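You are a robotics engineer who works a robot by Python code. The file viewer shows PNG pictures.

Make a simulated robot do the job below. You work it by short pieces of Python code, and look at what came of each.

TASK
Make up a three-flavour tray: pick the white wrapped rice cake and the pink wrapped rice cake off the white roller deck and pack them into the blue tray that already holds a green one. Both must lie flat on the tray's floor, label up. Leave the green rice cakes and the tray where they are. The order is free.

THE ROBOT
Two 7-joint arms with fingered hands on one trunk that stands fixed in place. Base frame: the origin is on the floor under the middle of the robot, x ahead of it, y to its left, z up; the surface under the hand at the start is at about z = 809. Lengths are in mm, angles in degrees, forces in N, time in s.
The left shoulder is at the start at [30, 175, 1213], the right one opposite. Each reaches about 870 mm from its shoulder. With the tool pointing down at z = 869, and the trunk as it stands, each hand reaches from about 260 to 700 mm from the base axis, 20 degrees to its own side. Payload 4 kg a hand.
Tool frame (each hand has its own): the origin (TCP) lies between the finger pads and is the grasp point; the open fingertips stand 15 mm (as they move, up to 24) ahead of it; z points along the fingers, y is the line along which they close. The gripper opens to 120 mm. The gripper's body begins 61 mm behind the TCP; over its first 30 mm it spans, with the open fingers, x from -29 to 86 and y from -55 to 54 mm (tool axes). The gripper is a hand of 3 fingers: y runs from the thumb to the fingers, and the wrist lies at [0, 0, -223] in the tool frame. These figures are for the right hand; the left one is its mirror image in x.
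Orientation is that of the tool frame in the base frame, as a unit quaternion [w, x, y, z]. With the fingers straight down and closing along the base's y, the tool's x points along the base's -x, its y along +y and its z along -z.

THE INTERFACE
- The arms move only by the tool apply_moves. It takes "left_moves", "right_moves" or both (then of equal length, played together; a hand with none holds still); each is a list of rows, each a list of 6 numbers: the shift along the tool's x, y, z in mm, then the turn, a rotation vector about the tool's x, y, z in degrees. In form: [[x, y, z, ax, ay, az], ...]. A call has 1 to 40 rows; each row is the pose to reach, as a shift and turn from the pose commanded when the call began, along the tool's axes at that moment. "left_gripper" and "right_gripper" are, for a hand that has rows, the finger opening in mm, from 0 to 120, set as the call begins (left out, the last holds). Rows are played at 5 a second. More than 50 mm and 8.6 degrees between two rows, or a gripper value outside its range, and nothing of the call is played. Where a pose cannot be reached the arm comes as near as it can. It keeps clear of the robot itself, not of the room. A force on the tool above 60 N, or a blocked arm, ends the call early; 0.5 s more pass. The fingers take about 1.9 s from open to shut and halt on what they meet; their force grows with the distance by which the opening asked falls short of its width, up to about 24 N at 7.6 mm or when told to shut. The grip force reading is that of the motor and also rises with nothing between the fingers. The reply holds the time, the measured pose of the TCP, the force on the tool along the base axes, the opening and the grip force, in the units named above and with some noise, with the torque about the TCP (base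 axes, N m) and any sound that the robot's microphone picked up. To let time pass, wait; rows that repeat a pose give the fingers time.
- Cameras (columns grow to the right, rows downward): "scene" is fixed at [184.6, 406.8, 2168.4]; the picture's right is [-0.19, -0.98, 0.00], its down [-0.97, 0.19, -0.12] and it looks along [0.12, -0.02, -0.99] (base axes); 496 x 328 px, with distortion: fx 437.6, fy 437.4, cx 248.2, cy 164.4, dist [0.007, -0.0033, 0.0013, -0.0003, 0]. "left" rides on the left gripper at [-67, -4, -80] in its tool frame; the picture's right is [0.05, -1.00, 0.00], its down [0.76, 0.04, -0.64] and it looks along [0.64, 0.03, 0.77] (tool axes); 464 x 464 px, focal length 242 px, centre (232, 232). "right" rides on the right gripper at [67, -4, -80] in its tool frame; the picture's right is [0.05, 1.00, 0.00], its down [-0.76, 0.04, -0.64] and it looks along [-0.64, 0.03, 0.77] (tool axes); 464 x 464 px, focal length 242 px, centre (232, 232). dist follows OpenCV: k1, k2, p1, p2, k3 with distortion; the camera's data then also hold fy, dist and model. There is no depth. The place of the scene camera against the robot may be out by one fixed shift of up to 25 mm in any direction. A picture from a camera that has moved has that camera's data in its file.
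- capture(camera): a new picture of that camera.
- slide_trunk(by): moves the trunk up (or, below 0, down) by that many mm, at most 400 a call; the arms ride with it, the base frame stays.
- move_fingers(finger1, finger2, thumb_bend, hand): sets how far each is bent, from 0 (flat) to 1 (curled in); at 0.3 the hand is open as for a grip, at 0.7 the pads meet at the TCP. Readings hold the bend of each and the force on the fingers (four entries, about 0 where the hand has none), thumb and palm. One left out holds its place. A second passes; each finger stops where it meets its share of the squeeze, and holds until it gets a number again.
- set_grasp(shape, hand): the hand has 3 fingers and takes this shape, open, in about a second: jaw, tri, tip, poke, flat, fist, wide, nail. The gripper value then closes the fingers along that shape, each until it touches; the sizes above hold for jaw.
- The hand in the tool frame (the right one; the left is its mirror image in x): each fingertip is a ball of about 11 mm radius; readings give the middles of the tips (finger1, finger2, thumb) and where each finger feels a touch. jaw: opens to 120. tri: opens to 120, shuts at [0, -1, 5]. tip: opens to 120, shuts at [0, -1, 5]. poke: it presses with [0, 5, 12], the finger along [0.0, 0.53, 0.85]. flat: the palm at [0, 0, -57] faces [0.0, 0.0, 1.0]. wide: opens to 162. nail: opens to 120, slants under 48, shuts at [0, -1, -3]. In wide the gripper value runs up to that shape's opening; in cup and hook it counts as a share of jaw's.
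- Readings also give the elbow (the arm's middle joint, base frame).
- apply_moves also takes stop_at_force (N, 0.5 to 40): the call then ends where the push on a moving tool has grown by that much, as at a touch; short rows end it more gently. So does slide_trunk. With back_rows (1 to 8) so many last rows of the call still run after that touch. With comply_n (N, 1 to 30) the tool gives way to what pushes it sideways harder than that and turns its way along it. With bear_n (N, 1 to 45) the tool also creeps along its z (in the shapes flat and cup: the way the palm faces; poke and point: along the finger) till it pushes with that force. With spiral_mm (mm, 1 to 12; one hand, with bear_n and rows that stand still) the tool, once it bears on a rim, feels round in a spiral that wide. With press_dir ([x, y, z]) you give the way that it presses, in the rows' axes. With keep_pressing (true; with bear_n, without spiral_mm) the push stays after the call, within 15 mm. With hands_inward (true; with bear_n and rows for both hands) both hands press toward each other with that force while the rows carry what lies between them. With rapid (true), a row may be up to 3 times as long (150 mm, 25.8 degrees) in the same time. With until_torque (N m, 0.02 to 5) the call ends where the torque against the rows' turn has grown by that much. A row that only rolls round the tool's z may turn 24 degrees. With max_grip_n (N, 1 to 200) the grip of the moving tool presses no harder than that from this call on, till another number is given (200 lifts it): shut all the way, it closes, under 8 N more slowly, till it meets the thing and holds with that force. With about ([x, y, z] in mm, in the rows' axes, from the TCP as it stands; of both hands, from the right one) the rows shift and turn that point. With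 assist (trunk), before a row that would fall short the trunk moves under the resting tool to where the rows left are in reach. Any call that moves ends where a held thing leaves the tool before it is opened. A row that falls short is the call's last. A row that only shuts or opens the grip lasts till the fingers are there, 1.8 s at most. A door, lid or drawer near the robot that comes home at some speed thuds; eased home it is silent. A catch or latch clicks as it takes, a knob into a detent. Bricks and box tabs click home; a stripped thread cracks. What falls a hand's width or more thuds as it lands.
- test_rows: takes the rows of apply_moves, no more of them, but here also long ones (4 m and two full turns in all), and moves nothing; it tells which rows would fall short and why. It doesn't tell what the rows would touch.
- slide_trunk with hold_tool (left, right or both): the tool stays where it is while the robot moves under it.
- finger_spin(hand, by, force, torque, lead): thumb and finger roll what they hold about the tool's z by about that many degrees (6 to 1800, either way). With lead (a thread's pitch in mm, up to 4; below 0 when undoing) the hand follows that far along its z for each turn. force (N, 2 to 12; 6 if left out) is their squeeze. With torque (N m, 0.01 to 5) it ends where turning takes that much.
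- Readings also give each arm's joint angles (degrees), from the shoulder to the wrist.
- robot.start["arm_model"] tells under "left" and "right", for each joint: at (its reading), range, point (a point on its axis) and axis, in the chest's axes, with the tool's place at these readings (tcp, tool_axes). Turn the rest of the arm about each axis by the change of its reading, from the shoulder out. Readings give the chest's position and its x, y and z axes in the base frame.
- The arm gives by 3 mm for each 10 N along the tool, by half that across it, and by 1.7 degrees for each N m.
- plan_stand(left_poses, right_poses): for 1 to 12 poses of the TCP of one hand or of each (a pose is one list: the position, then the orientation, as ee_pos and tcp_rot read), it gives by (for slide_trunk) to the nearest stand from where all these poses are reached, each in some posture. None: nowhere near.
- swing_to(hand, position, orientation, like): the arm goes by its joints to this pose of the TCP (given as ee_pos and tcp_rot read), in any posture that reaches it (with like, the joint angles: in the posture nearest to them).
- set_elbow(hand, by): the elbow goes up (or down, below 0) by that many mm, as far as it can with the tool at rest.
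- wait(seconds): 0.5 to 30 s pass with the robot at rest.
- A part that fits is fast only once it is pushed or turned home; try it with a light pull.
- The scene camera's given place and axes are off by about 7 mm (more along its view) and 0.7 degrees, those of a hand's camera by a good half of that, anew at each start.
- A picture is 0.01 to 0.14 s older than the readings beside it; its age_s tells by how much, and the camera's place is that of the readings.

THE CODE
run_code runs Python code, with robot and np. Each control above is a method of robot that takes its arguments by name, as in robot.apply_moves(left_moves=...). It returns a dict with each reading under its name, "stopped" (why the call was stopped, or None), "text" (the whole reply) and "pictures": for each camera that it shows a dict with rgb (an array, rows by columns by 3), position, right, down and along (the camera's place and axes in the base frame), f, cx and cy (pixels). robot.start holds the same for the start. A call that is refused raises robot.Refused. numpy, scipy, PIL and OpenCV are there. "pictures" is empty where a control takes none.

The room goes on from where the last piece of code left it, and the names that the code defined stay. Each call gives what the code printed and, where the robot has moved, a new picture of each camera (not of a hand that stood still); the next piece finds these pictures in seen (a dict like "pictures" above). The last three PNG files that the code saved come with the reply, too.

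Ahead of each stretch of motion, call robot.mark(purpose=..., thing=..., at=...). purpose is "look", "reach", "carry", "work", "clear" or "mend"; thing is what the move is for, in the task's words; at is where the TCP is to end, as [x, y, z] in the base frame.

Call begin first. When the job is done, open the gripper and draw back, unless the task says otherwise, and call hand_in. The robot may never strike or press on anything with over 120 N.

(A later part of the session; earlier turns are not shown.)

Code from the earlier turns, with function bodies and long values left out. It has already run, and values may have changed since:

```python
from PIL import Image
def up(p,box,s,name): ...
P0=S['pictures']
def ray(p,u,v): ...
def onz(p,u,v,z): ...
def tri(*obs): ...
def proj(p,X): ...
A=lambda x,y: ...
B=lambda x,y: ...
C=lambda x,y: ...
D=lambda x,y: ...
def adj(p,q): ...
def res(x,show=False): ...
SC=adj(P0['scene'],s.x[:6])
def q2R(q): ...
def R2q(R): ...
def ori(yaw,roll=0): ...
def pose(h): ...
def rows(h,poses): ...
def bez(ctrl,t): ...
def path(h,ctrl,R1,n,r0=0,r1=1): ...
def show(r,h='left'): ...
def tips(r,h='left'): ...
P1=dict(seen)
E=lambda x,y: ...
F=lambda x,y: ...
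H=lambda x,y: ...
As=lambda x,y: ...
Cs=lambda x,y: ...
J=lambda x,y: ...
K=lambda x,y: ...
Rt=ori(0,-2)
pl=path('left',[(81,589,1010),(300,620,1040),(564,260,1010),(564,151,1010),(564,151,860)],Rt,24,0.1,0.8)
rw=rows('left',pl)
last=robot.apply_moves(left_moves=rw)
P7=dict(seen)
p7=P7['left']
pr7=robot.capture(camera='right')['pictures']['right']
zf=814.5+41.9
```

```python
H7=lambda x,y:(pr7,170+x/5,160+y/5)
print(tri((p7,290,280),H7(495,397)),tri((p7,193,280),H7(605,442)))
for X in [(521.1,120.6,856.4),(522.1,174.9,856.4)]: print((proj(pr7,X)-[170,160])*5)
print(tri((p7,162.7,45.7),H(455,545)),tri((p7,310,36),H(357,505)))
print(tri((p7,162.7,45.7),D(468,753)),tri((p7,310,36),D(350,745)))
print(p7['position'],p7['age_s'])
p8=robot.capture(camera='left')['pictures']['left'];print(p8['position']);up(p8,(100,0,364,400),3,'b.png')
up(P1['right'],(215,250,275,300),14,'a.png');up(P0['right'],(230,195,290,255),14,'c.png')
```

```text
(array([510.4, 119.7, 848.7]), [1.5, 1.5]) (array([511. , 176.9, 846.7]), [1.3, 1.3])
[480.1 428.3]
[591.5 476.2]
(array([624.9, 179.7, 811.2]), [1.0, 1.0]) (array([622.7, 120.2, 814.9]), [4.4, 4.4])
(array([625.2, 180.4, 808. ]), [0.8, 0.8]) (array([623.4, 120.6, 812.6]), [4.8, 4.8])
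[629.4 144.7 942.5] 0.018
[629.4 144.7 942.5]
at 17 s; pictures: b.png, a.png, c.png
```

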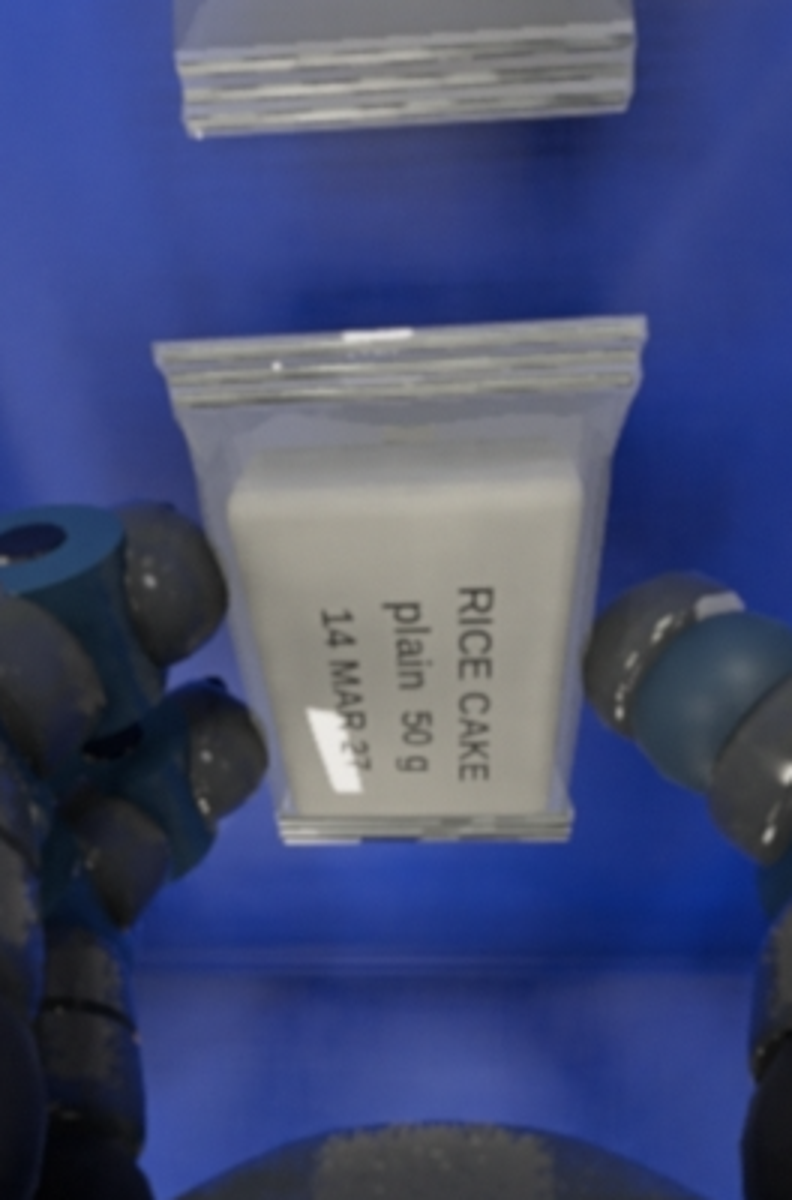

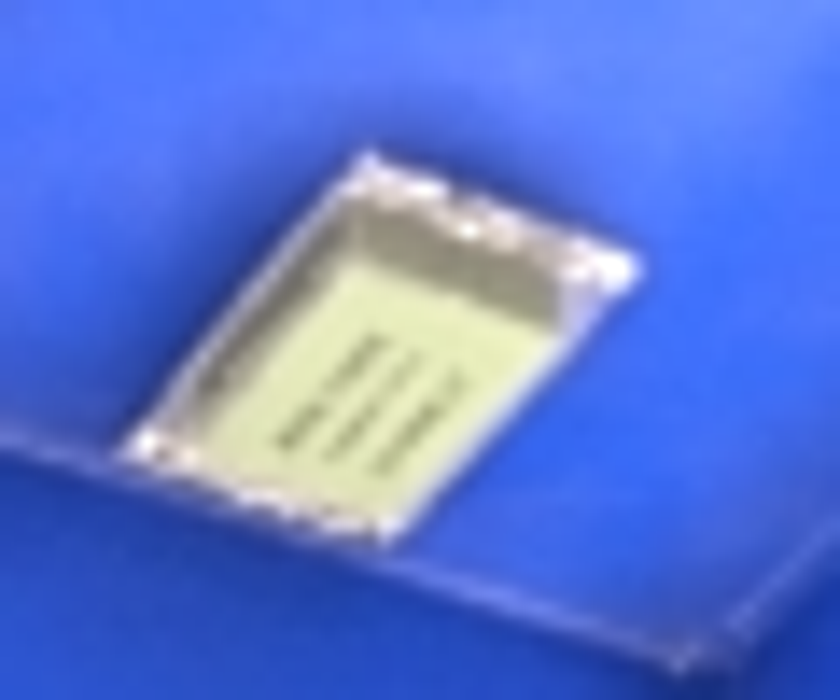

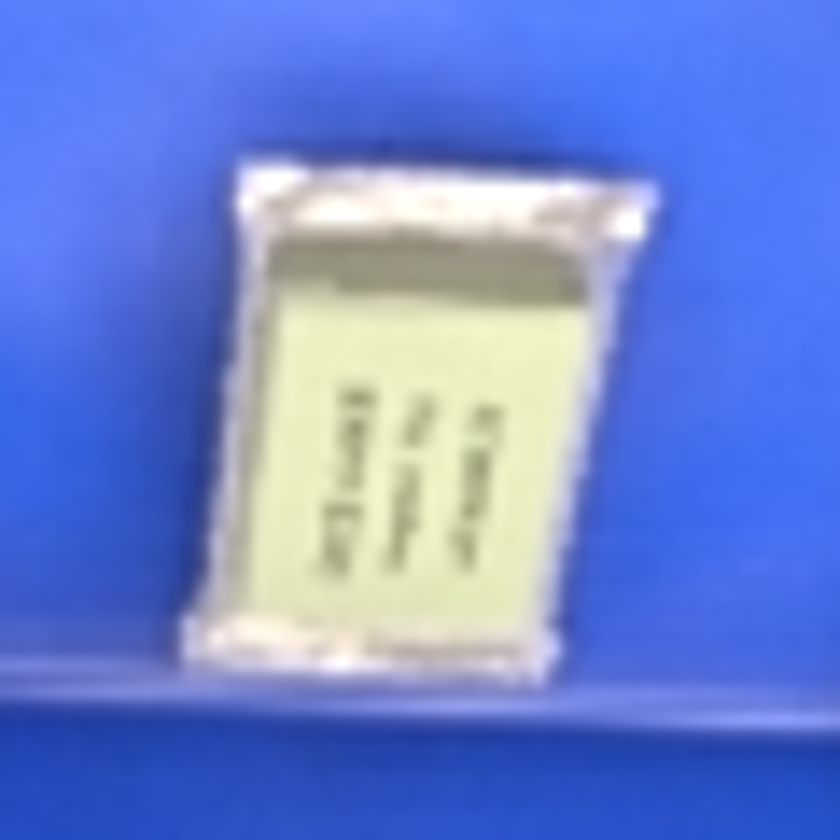

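```python
robot.mark(purpose='carry',thing='white wrapped rice cake',at=[563,150,825])
zs=[857,852,847,843,840,837]+list(np.arange(835,812,-2.))
# rows along the present tool frame, straight down in the base
p0,R0=pose('left')
rw=[list(map(float,np.r_[R0.inv().apply([0,0,z-861]),0,0,0])) for z in zs]
last=robot.apply_moves(left_moves=rw,stop_at_force=2)
show(last);print(tips(last))
```

```text
stopped stopped in row 9 (left hand): the force on the tool changed by as much as was asked; the commanded pose now lies on the row's line, as far along as the tool got
ee_pos [563.0, 152.8, 834.9]
tcp_rot [0.001, -0.001, 1.0, 0.014]
contact_force [0.1, 0.1, -0.3]
moment [-0.01, 0.02, -0.02]
grip_width 45.0
gripper_force 8.4
finger forces [3.2, 2.9, 0.1, 0.0, 5.8, 0.0]
fingertips [[-14.9, 34.1, 5.0], [15.6, 34.6, 5.2], [0.1, -34.1, 4.7]]
joint angles [-14.0, 75.1, -28.5, 73.6, 10.1, 35.8, 87.3]
elbow [354.5, 135.0, 1286.7]
chest [-1.0, 0.9, 1214.4] t 19.3
[[577.8 187.1 830.9]
 [547.3 187.5 830.6]
 [563.  118.8 829.2]]
at 19 s; pictures: scene, left
```

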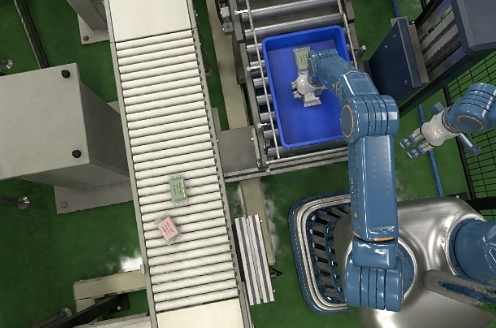

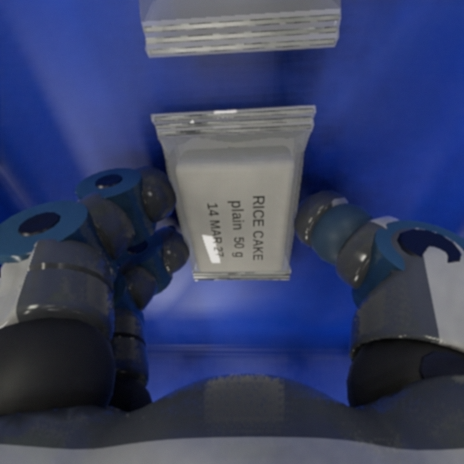

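```python
P9=dict(seen);print(tri((p7,162.7,45.7),(P9['left'],148.5,57.5)),tri((p7,310,36),(P9['left'],336,47)))
robot.mark(purpose='clear',thing='white wrapped rice cake',at=[563,153,835])
last=robot.apply_moves(left_moves=[[0]*6],left_gripper=68)
show(last)
Rp=ori(24,-2)
pl=path('left',[(563,153,1010),(563,190,1010),(330,620,990),(229,657,980),(229,657,862)],Rp,21,0.15,0.85)
for p,R in pl:print(p)
rw=rows('left',pl)
print(max(np.linalg.norm(np.diff(np.array([[0]*6]+rw)[:,:3],axis=0),axis=1)))
t=robot.test_rows(left_moves=rw)['text'];print(t)
if t.startswith('every row'):
    robot.mark(purpose='reach',thing='pink wrapped rice cake',at=[229,657,862])
    last=robot.apply_moves(left_moves=rw)
    show(last);print(tips(last))
```

```text
(array([625.4, 173.7, 829.5]), [0.6, 0.6]) (array([625.5, 121.5, 836.1]), [0.6, 0.6])
stopped None
ee_pos [563.1, 152.8, 834.9]
tcp_rot [0.0, -0.001, 1.0, 0.014]
contact_force [0.3, -0.1, -0.8]
moment [-0.02, -0.02, -0.01]
grip_width 68.2
gripper_force 0.2
finger forces [0.1, 0.1, 0.0, 0.0, 0.0, 0.1]
fingertips [[-15.1, 43.7, 5.5], [14.9, 44.7, 5.1], [0.3, -45.6, 4.5]]
joint angles [-13.9, 75.1, -28.5, 73.6, 10.1, 35.8, 87.2]
elbow [354.5, 135.0, 1286.7]
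chest [-0.9, 0.9, 1214.4] t 20.8
[563.1 152.9 849.3]
[562.9 153.8 870.3]
[561.8 157.3 896.9]
[557.8 167.6 926.8]
[547.7 190.2 953.3]
[531.7 222.7 970.7]
[512.1 260.1 980.9]
[490.1 299.9 986.5]
[466.4 341.1 989.1]
[441.3 382.8 989.5]
[415.3 424.3 988.1]
[388.8 465.  985.1]
[362.  504.1 980.5]
[335.5 540.9 974.2]
[309.5 574.8 965.9]
[284.8 604.6 954.8]
[262.3 629.2 939.9]
[244.2 646.2 919.9]
[233.5 654.4 896.8]
[229.7 656.7 876.4]
[229. 657. 862.]
48.98952317782062
every row is in reach
left fingertips at the last pose, as now bent (base frame): [[225.0, 702.0, 862.0], [198.0, 690.0, 862.0], [248.0, 614.0, 859.0]]
stopped None
ee_pos [228.6, 656.7, 864.3]
tcp_rot [-0.004, -0.207, 0.978, 0.018]
contact_force [0.5, -0.6, -0.3]
moment [0.01, 0.02, 0.03]
grip_width 68.1
gripper_force 0.0
finger forces [0.1, 0.0, 0.0, 0.1, 0.0, 0.0]
fingertips [[-15.1, 43.7, 5.5], [14.9, 44.7, 5.1], [0.3, -45.6, 4.5]]
joint angles [51.1, 49.0, -26.6, 82.2, 19.0, 32.9, 33.9]
elbow [187.4, 449.9, 1320.0]
chest [-1.1, 0.9, 1214.4] t 25.4
[[224.6 702.9 860.4]
 [196.8 691.7 860.9]
 [246.7 615.1 858.1]]
at 25 s; pictures: scene, left
```

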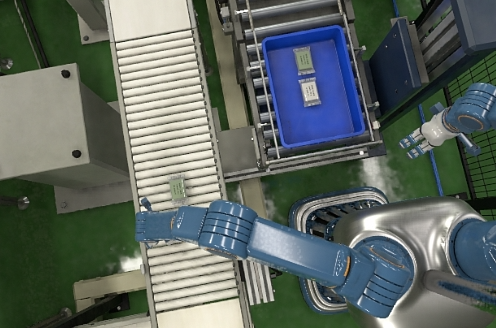

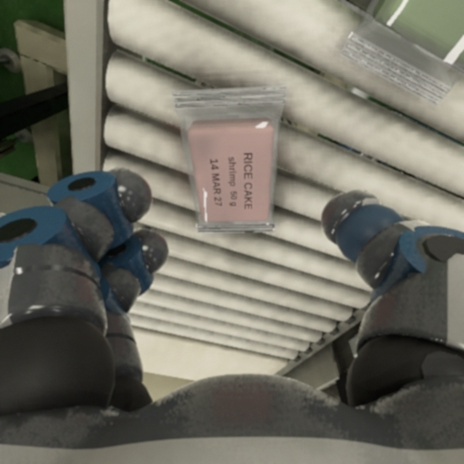

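```python
P10=dict(seen);pp=P10['left']
up(pp,(40,50,320,270),4,'a.png')
Q=[onz(pp,*e,822) for e in [(189,124),(274,121),(271,222),(203,222)]]
print(Q,np.mean(Q,0))
Fn=[onz(pp,*e,813) for e in [(174,90),(286,87),(274,231),(198,231)]];print(Fn,np.mean(Fn,0))
d=(Fn[0]+Fn[1]-Fn[2]-Fn[3]);print(np.degrees(np.arctan2(d[1],d[0])))
for z in (800,810,820,830): print(z,[onz(pp,*e,z) for e in [(106,20),(104,160),(66,20),(72,130)]])
print('rail from P0/scene',tri(B(0,545),As(75,480)),[onz(*As(*e),810) for e in [(80,460),(55,470),(105,620),(80,625)]])
print(tri((pp,274,231),F(715,445)),tri((pp,198,231),F(365,728)))
up(P10['scene'],(250,10,380,160),6,'b.png')
up(P0['left'],(0,40,120,220),5,'c.png')
```

```text
[array([249.4, 687.5, 822. ]), array([265.4, 649.9, 822. ]), array([210.6, 624. , 822. ]), array([194. , 664.3, 822. ])] [229.9 656.4 822. ]
[array([258.8, 698.8, 813. ]), array([279. , 649.6, 813. ]), array([198.2, 614.6, 813. ]), array([177.7, 664.4, 813. ])] [228.4 656.9 813. ]
23.236443018186627
800 [array([272., 736., 800.]), array([200.7, 734.9, 800. ]), array([265.4, 753.4, 800. ]), array([213.3, 753.4, 800. ])]
810 [array([273.3, 731.9, 810. ]), array([207. , 730.9, 810. ]), array([267.2, 748.1, 810. ]), array([218.7, 748.1, 810. ])]
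820 [array([274.7, 727.8, 820. ]), array([213.2, 726.8, 820. ]), array([269. , 742.8, 820. ]), array([224.1, 742.7, 820. ])]
830 [array([276. , 723.7, 830. ]), array([219.5, 722.8, 830. ]), array([270.8, 737.4, 830. ]), array([229.5, 737.4, 830. ])]
rail from P0/scene (array([277.4, 740. , 793.7]), [2.6, 2.6]) [array([282.4, 731.1, 810. ]), array([280.3, 742.4, 810. ]), array([212.6, 731.4, 810. ]), array([212.6, 742.4, 810. ])]
(array([198.9, 614.6, 813.4]), [0.4, 0.4]) (array([178. , 664.1, 812.8]), [0.5, 0.5])
at 25 s; pictures: a.png, b.png, c.png
```

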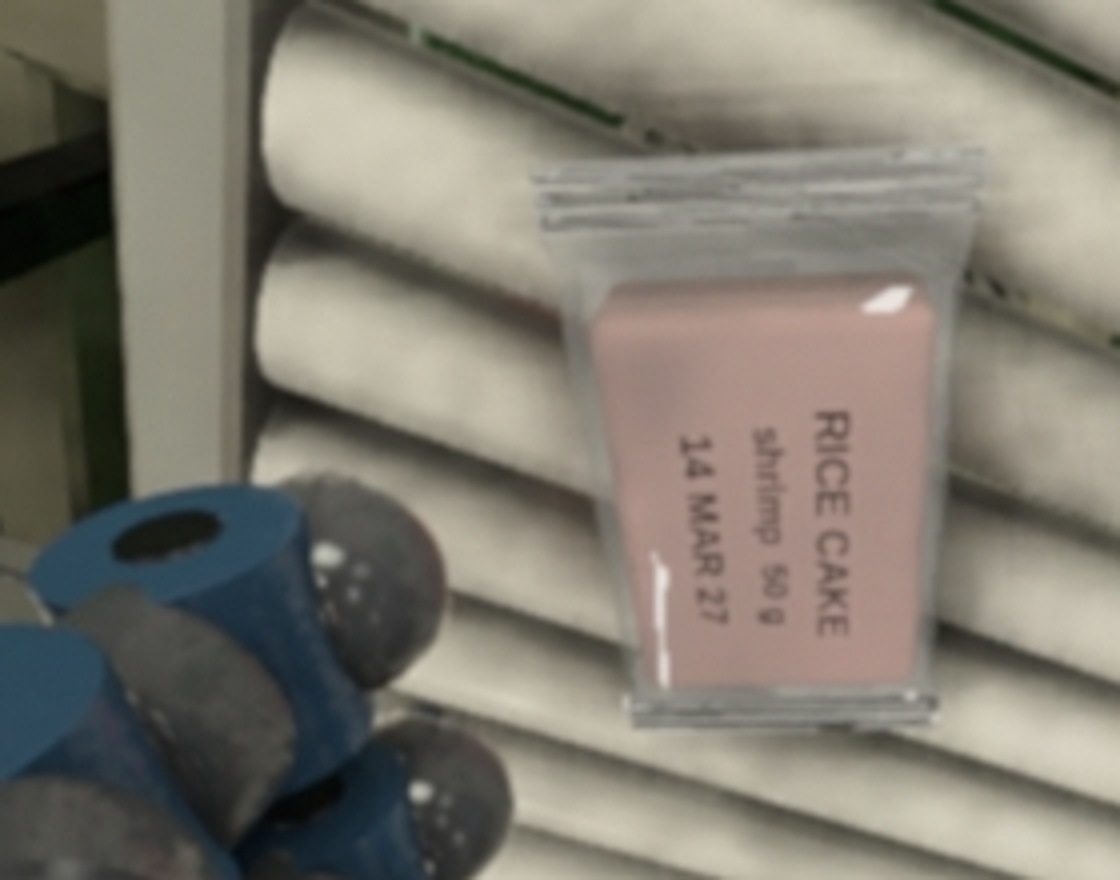

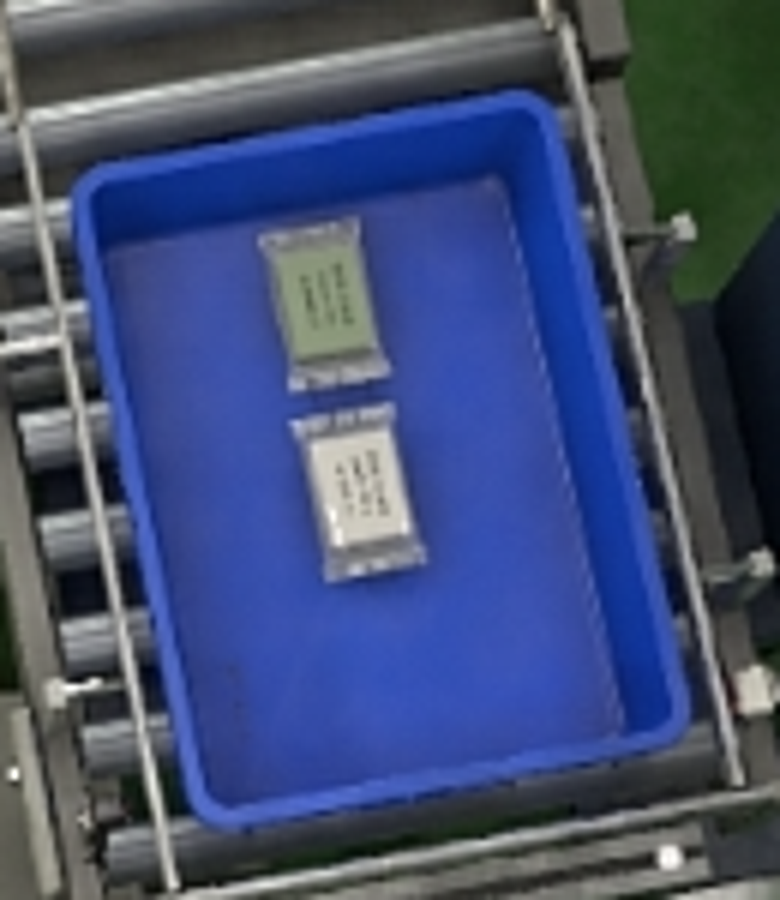

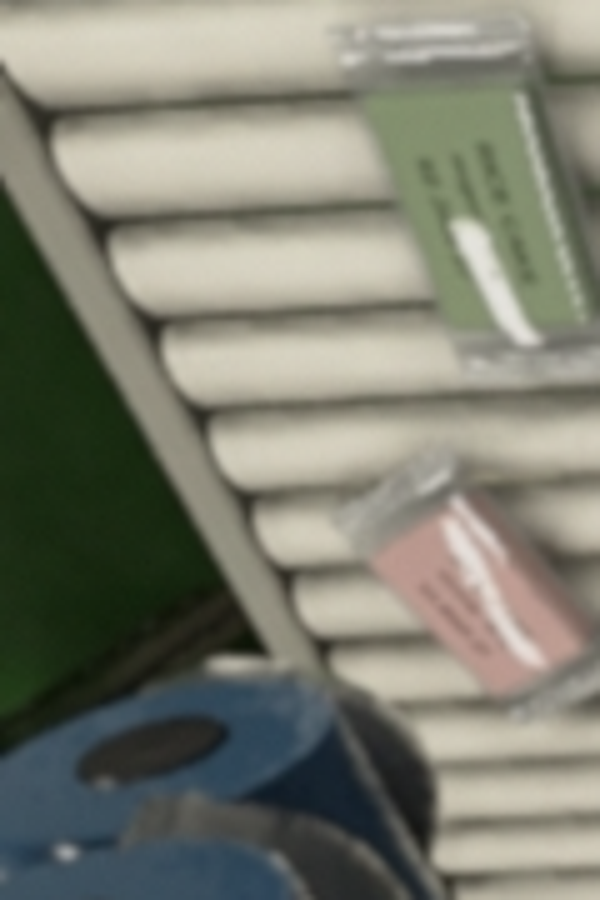

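```python
Rp=ori(23.5,-1)
robot.mark(purpose='reach',thing='pink wrapped rice cake',at=[227.5,657.7,821.5])
last=robot.apply_moves(left_moves=rows('left',path('left',[(227.5,657.7,823)],Rp,6)))
show(last);print(tips(last))
```

```text
stopped None
ee_pos [228.6, 657.1, 823.2]
tcp_rot [-0.003, -0.202, 0.979, 0.012]
contact_force [-0.6, 0.4, -0.3]
moment [0.01, -0.03, 0.0]
grip_width 68.1
gripper_force 0.0
finger forces [0.1, 0.0, 0.0, 0.1, 0.0, 0.0]
fingertips [[-15.1, 43.7, 5.5], [14.9, 44.7, 5.1], [0.3, -45.6, 4.5]]
joint angles [54.0, 54.7, -24.3, 77.8, 20.2, 31.6, 32.6]
elbow [189.1, 462.2, 1285.8]
chest [-1.1, 1.0, 1214.4] t 27.2
[[225.1 703.3 818.8]
 [197.2 692.4 819.2]
 [246.3 615.2 817.6]]
at 27 s; pictures: scene, left
```

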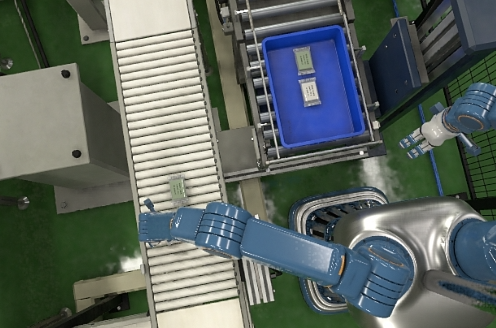

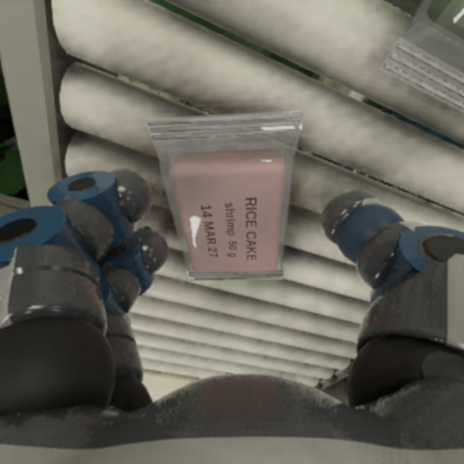

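```python
last=robot.apply_moves(left_moves=[[0,2.5,2,0,0,0],[0,2.5,2,0,0,0]],left_gripper=0,max_grip_n=8)
show(last);print(tips(last));print(last['left_touch'])
```

```text
stopped None
ee_pos [226.5, 659.1, 821.4]
tcp_rot [-0.003, -0.202, 0.979, 0.012]
contact_force [0.7, 0.2, 0.0]
moment [0.02, -0.03, 0.01]
grip_width 49.7
gripper_force 0.1
finger forces [0.1, 0.1, 0.0, 0.0, 0.0, 0.0]
fingertips [[-15.6, 36.0, 5.1], [14.4, 36.4, 5.1], [0.2, -37.1, 4.6]]
joint angles [54.3, 55.2, -24.3, 77.0, 20.3, 31.9, 32.5]
elbow [185.9, 461.3, 1280.2]
chest [-1.1, 1.0, 1214.4] t 28.1
[[226.5 698.4 817.2]
 [198.8 686.9 817.2]
 [240.9 625.1 815.9]]
Traceback (most recent call last):
  File "code27", line 3, in <module>
    show(last);print(tips(last));print(last['left_touch'])
                                       ~~~~^^^^^^^^^^^^^^
KeyError: 'left_touch'
at 28 s; pictures: scene, left
```

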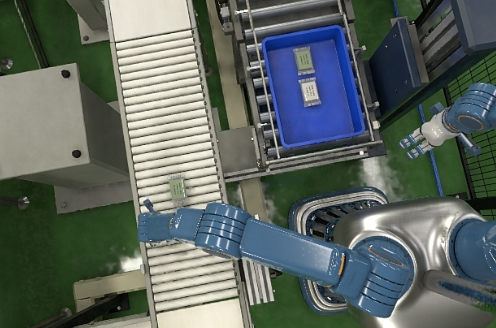

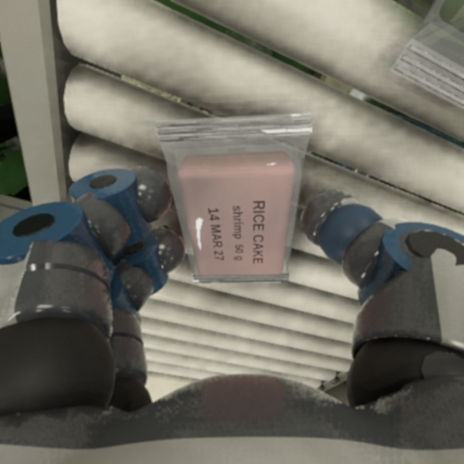

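```python
last=robot.wait(seconds=0.5)
show(last);print(tips(last));print(last.get('left_touch'))
sc=seen['scene'];SC2=dict(SC);
print('white fins',[onz(SC,250+x/6,10+y/6,829) for x,y in [(290,420),(395,403),(427,565),(325,585)]])
print('green fins',[onz(SC,250+x/6,10+y/6,829) for x,y in [(288,393),(390,377)]])
print('floor near',onz(SC,250+625/6,10+730/6,819),onz(p7,230,322,819),onz(P9['left'],230,347,819),tri((p7,230,322),(P9['left'],232,347)))
Rt=ori(0,-1)
pl=path('left',[(226.5,659,980),(330,620,1000),(464,250,1010),(464,153,1010),(464,153,862)],Rt,20,0.1,0.8)
for p,R in pl:print(p)
rw=rows('left',pl)
print(max(np.linalg.norm(np.diff(np.array([[0]*6]+rw)[:,:3],axis=0),axis=1)))
print(robot.test_rows(left_moves=rw)['text'])
```

```text
stopped None
ee_pos [226.6, 659.1, 821.3]
tcp_rot [-0.003, -0.202, 0.979, 0.012]
contact_force [-0.3, -0.1, 0.1]
moment [0.01, 0.04, -0.03]
grip_width 46.0
gripper_force 8.2
finger forces [2.3, 2.4, 0.0, 0.1, 4.7, 0.0]
fingertips [[-15.0, 34.0, 4.9], [15.4, 33.7, 4.7], [-1.0, -34.5, 3.7]]
joint angles [54.3, 55.1, -24.3, 77.0, 20.3, 31.9, 32.5]
elbow [185.9, 461.3, 1280.2]
chest [-1.0, 1.1, 1214.4] t 28.6
[[226.9 696.4 817.2]
 [199.1 684.  817.5]
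 [241.1 627.9 816.7]]
[[-14.7, 25.8, 8.1], [14.9, 25.9, 7.7], [0.3, -26.0, 7.7]]
white fins [array([602.8, 178.3, 829. ]), array([601.2, 122.9, 829. ]), array([513.4, 124.9, 829. ]), array([513.2, 178.7, 829. ])]
green fins [array([617.2, 176.3, 829. ]), array([615.4, 122.5, 829. ])]
floor near [410.8  41.3 819. ] [410.5 161.7 819. ] [417.4 161.9 819. ] (array([383.2, 163.1, 803.5]), [0.7, 0.7])
[227.  658.9 835.9]
[229.  657.8 857.3]
[234.9 653.7 884. ]
[246.9 642.8 912.7]
[265.2 622.2 938. ]
[287.  592.7 957.2]
[309.7 557.1 971. ]
[332.3 517.3 980.7]
[354.2 474.7 987.3]
[374.9 430.3 991.3]
[394.1 385.2 992.9]
[411.7 340.1 992. ]
[427.4 296.2 988.4]
[440.8 254.4 981.2]
[451.5 216.3 968.9]
[459.  185.  949.8]
[462.7 164.9 924.1]
[463.8 156.1 898. ]
[464.  153.4 876.6]
[464. 153. 862.]
49.10858027630426
every row is in reach
left fingertips at the last pose, as now bent (base frame): [[481.0, 188.0, 861.0], [451.0, 188.0, 861.0], [466.0, 119.0, 862.0]]
at 29 s; pictures: scene, left
```

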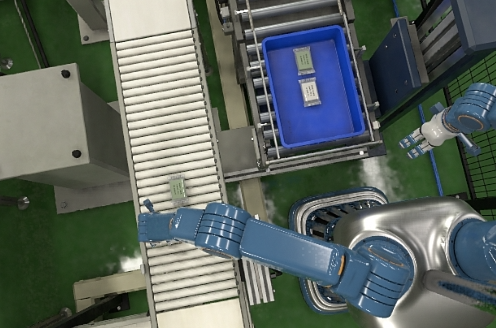

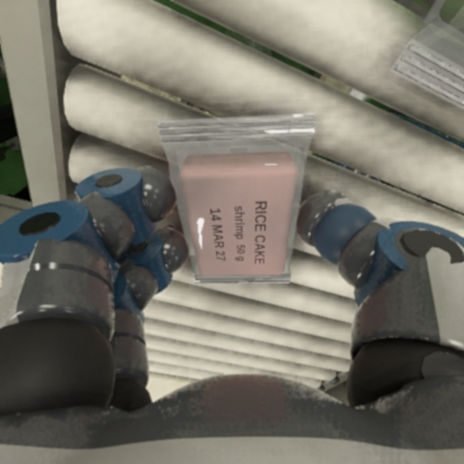

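```python
pl=path('left',[(226.5,659,980),(330,620,1000),(467,250,1010),(467,153,1010),(467,153,858)],Rt,21,0.1,0.8)
robot.mark(purpose='carry',thing='pink wrapped rice cake',at=[467,153,836])
last=robot.apply_moves(left_moves=rows('left',pl))
show(last);print(tips(last))
```

```text
stopped None
ee_pos [467.6, 153.6, 861.5]
tcp_rot [0.003, -0.002, 1.0, 0.007]
contact_force [0.1, -0.4, -0.4]
moment [0.01, -0.03, 0.0]
grip_width 47.0
gripper_force 7.8
finger forces [3.3, 3.2, 0.1, 0.1, 6.3, 0.1]
fingertips [[-15.0, 34.0, 4.9], [15.4, 33.7, 4.7], [-1.0, -34.5, 3.7]]
joint angles [-19.1, 62.2, -28.1, 103.0, 11.4, 19.7, 84.1]
elbow [328.4, 141.9, 1362.2]
chest [-1.0, 0.9, 1214.2] t 33.3
[[482.5 187.7 857.2]
 [452.1 187.3 857.2]
 [468.8 119.2 857.3]]
at 33 s; pictures: scene, left
```

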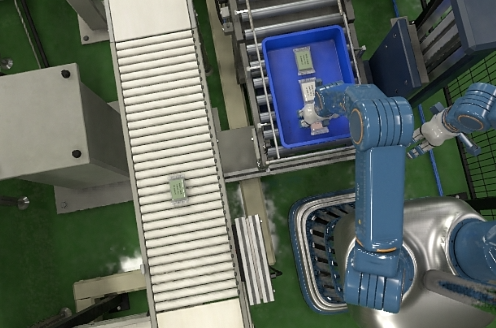

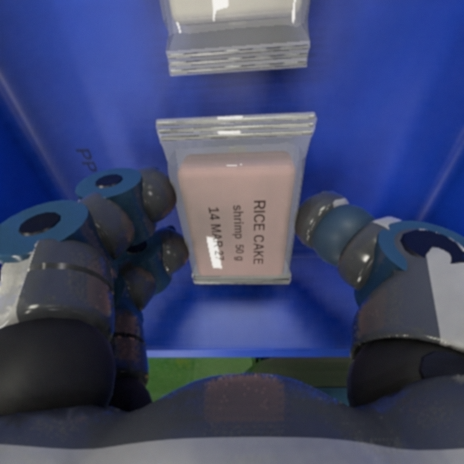

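```python
P11=dict(seen);pq=P11['left']
print('white fin',[onz(pq,*e,829) for e in [(170,76),(307,67)]])
print('pink fins',[onz(pq,*e,854.3) for e in [(156,119),(316,112),(291,284),(192,284)]])
print('floor edge',[onz(pq,*e,819) for e in [(310,256),(180,256)]],'rim',onz(pq,232,350,880),onz(pq,232,357,880))
up(pq,(120,30,350,380),3,'a.png')
pr=robot.capture(camera='right')['pictures']['right'];up(pr,(170,160,390,340),5,'b.png')
```

```text
white fin [array([521.8, 174. , 829. ]), array([522.2, 119.7, 829. ])]
pink fins [array([512.3, 175.6, 854.3]), array([512.1, 120.9, 854.3]), array([420.1, 119.4, 854.3]), array([422. , 177. , 854.3])]
floor edge [array([406.6,  98.2, 819. ]), array([409.9, 192.7, 819. ])] rim [394.1 154.6 880. ] [385.  155.1 880. ]
at 33 s; pictures: a.png, b.png
```

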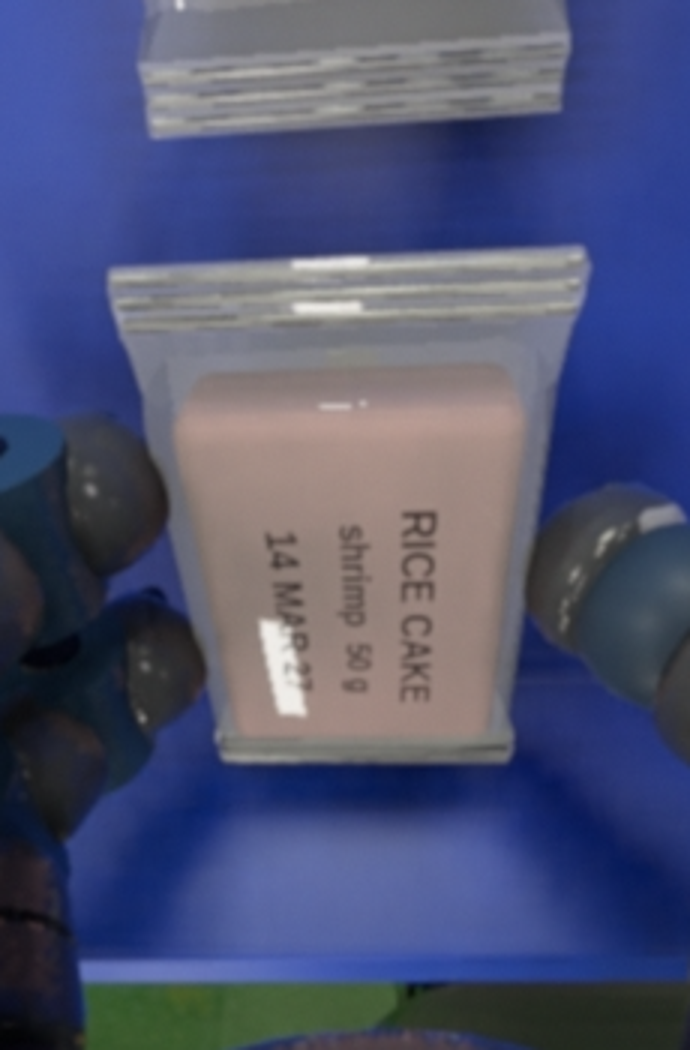

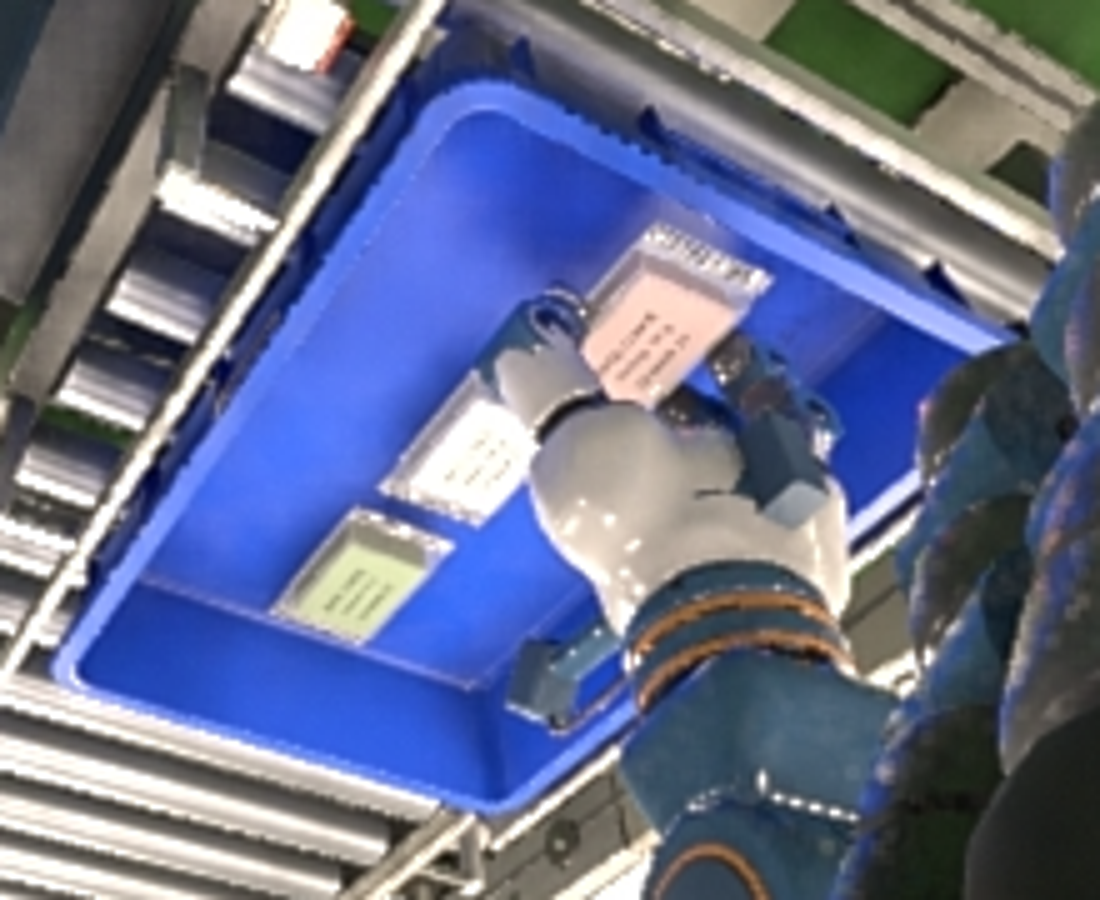

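```python
p0,R0=pose('left')
dz=[4,9,13,16,18.5,20.5,22.5,24.5,26.5,28.5,30.5,32.5]
rw=[list(map(float,np.r_[R0.inv().apply([0,0,-d]),0,0,0])) for d in dz]
last=robot.apply_moves(left_moves=rw,stop_at_force=2)
show(last);print(tips(last))
```

```text
stopped stopped in row 12 (left hand): the force on the tool changed by as much as was asked; the commanded pose now lies on the row's line, as far along as the tool got
ee_pos [468.1, 152.6, 835.5]
tcp_rot [0.003, -0.002, 1.0, 0.007]
contact_force [-0.2, 0.3, 0.4]
moment [0.04, -0.02, 0.01]
grip_width 46.5
gripper_force 8.2
finger forces [3.8, 3.2, 0.0, 0.0, 6.7, 0.0]
fingertips [[-14.6, 33.4, 4.4], [14.7, 34.1, 4.0], [-1.0, -34.5, 3.7]]
joint angles [-16.8, 66.1, -26.9, 100.6, 12.0, 17.8, 83.6]
elbow [338.7, 137.9, 1338.2]
chest [-1.0, 0.9, 1214.2] t 36.1
[[482.6 186.1 831.7]
 [453.3 186.7 831.9]
 [469.3 118.2 831.3]]
at 36 s; pictures: scene, left
```

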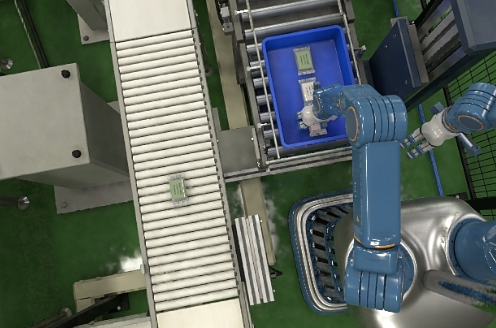

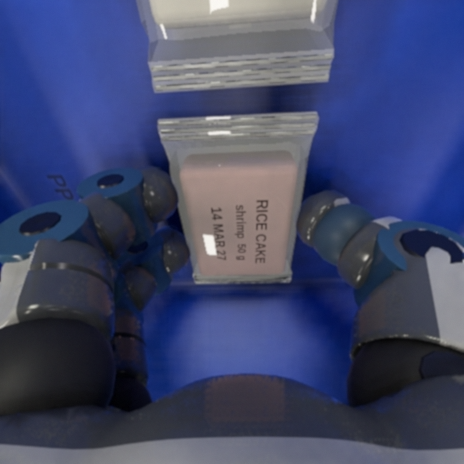

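```python
robot.mark(purpose='clear',thing='pink wrapped rice cake',at=[430,340,1020])
last=robot.apply_moves(left_moves=[[0]*6],left_gripper=70)
print(last['left_grip_width'],last['left_finger forces'])
pl=path('left',[(468,153,990),(468,170,1020),(430,340,1020)],ori(0),11,0.3,1)
last=robot.apply_moves(left_moves=rows('left',pl))
show(last)
```

```text
68.8 [0.0, 0.1, 0.0, 0.1, 0.1, 0.0]
stopped None
ee_pos [429.8, 342.5, 1016.3]
tcp_rot [-0.001, 0.001, 1.0, 0.0]
contact_force [-0.4, 0.1, -0.2]
moment [-0.03, 0.02, -0.01]
grip_width 69.3
gripper_force 0.0
finger forces [0.2, 0.0, 0.0, 0.1, 0.0, 0.1]
fingertips [[-14.5, 45.2, 5.5], [14.5, 45.0, 5.3], [-0.1, -47.0, 4.5]]
joint angles [-10.4, 33.3, -39.6, 108.3, 3.3, 36.8, 64.5]
elbow [236.5, 254.8, 1467.7]
chest [-1.0, 0.9, 1214.2] t 40.2
at 40 s; pictures: scene, left
```

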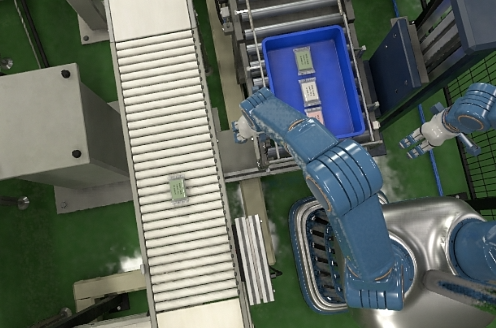

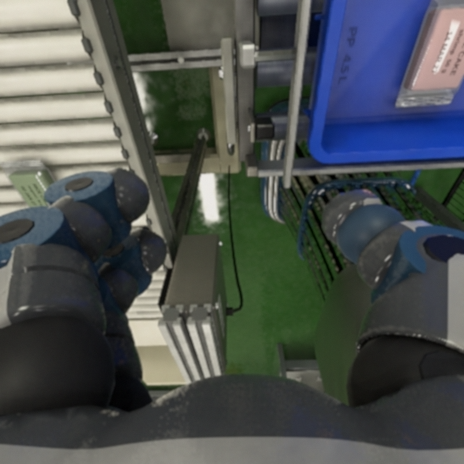

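```python
sf=robot.capture(camera='scene')['pictures']['scene'];rf=robot.capture(camera='right')['pictures']['right']
im=np.hstack([P0['scene']['rgb'][10:160,250:380],sf['rgb'][10:160,250:380]]);Image.fromarray(im).resize((260*6,150*6),Image.BICUBIC).save('a.png')
im=np.hstack([P0['scene']['rgb'][160:280,140:240],sf['rgb'][160:280,140:240]]);Image.fromarray(im).resize((200*5,120*5),Image.BICUBIC).save('b.png')
up(rf,(170,160,390,340),5,'c.png')
```

```text
at 40 s; pictures: a.png, b.png, c.png
```

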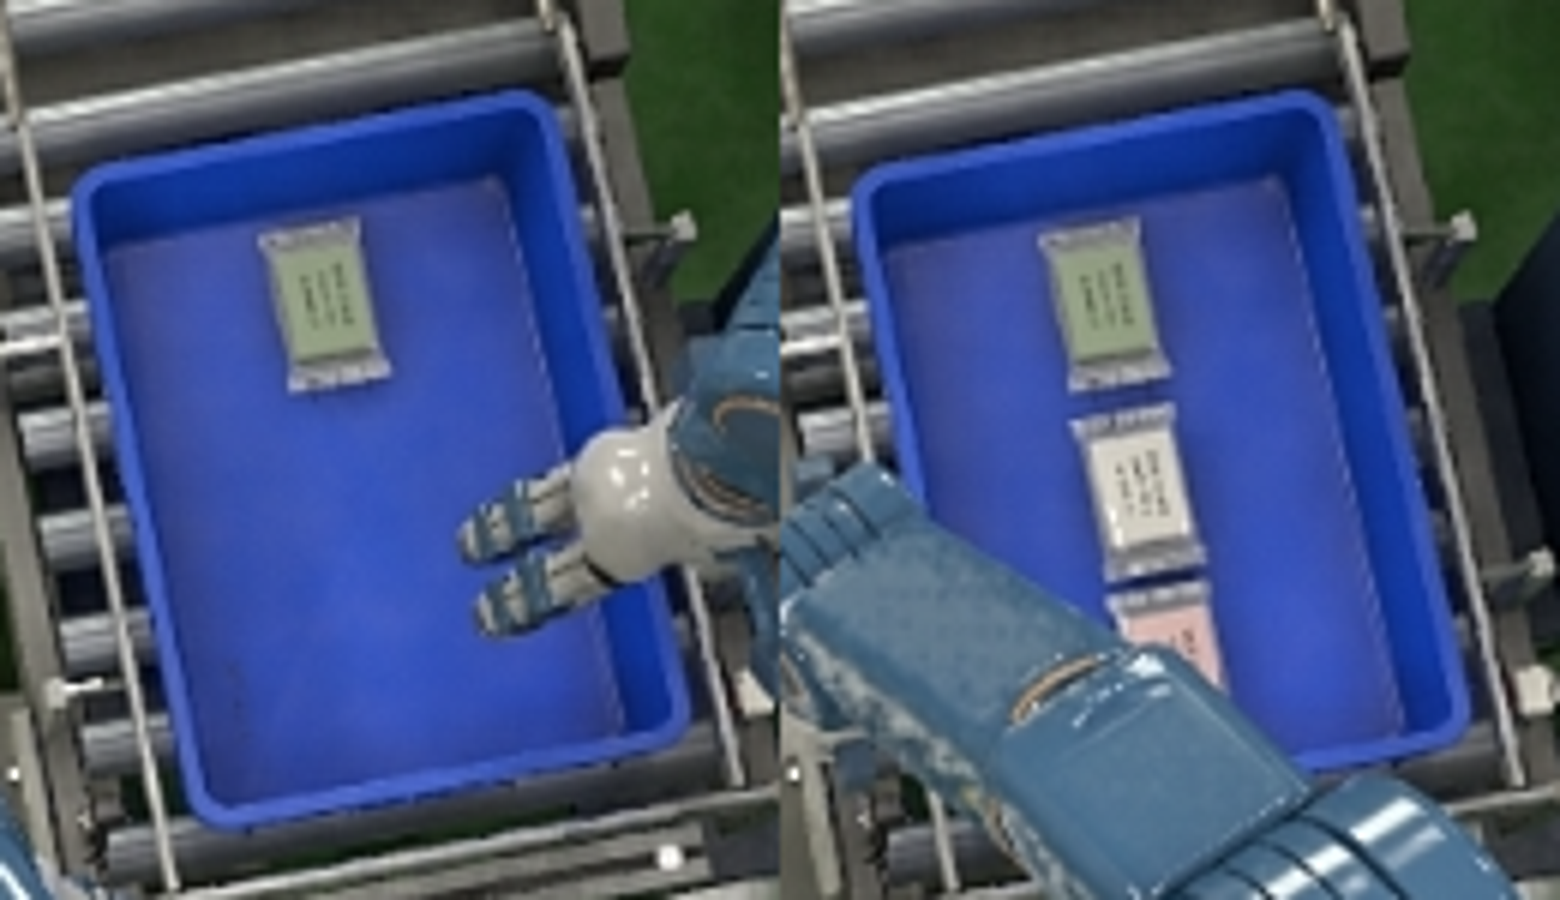

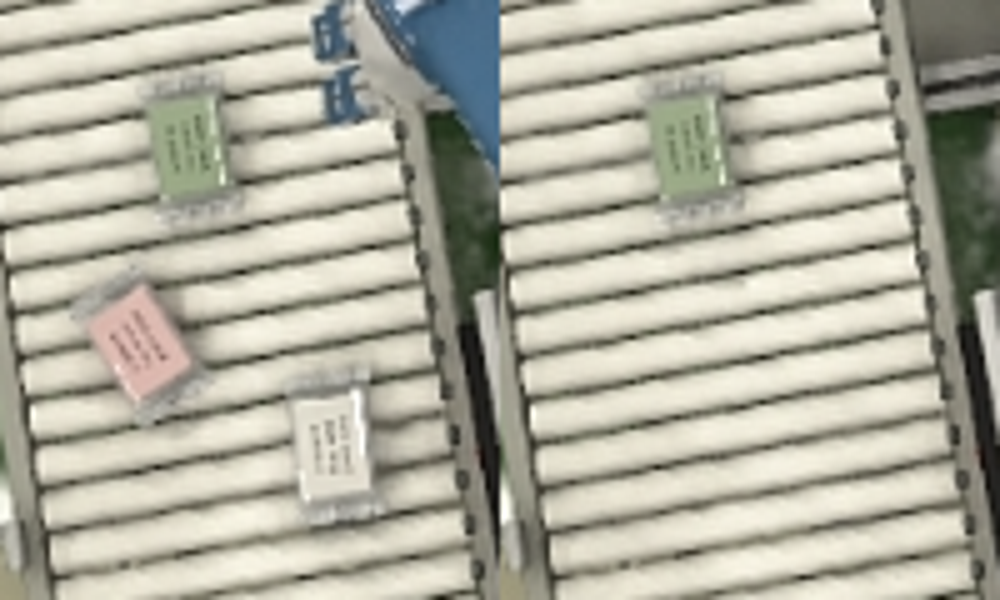

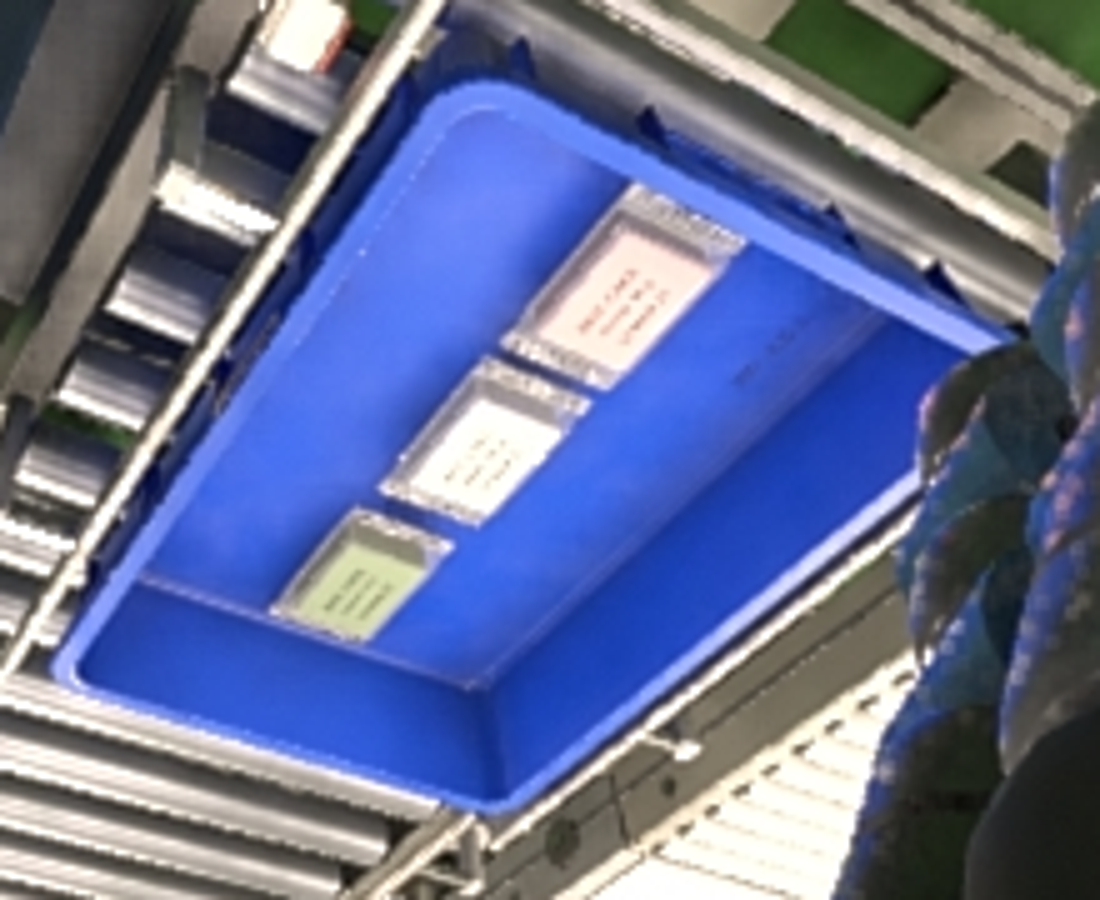

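Request:
hand_in()

```text
Handed in.
```

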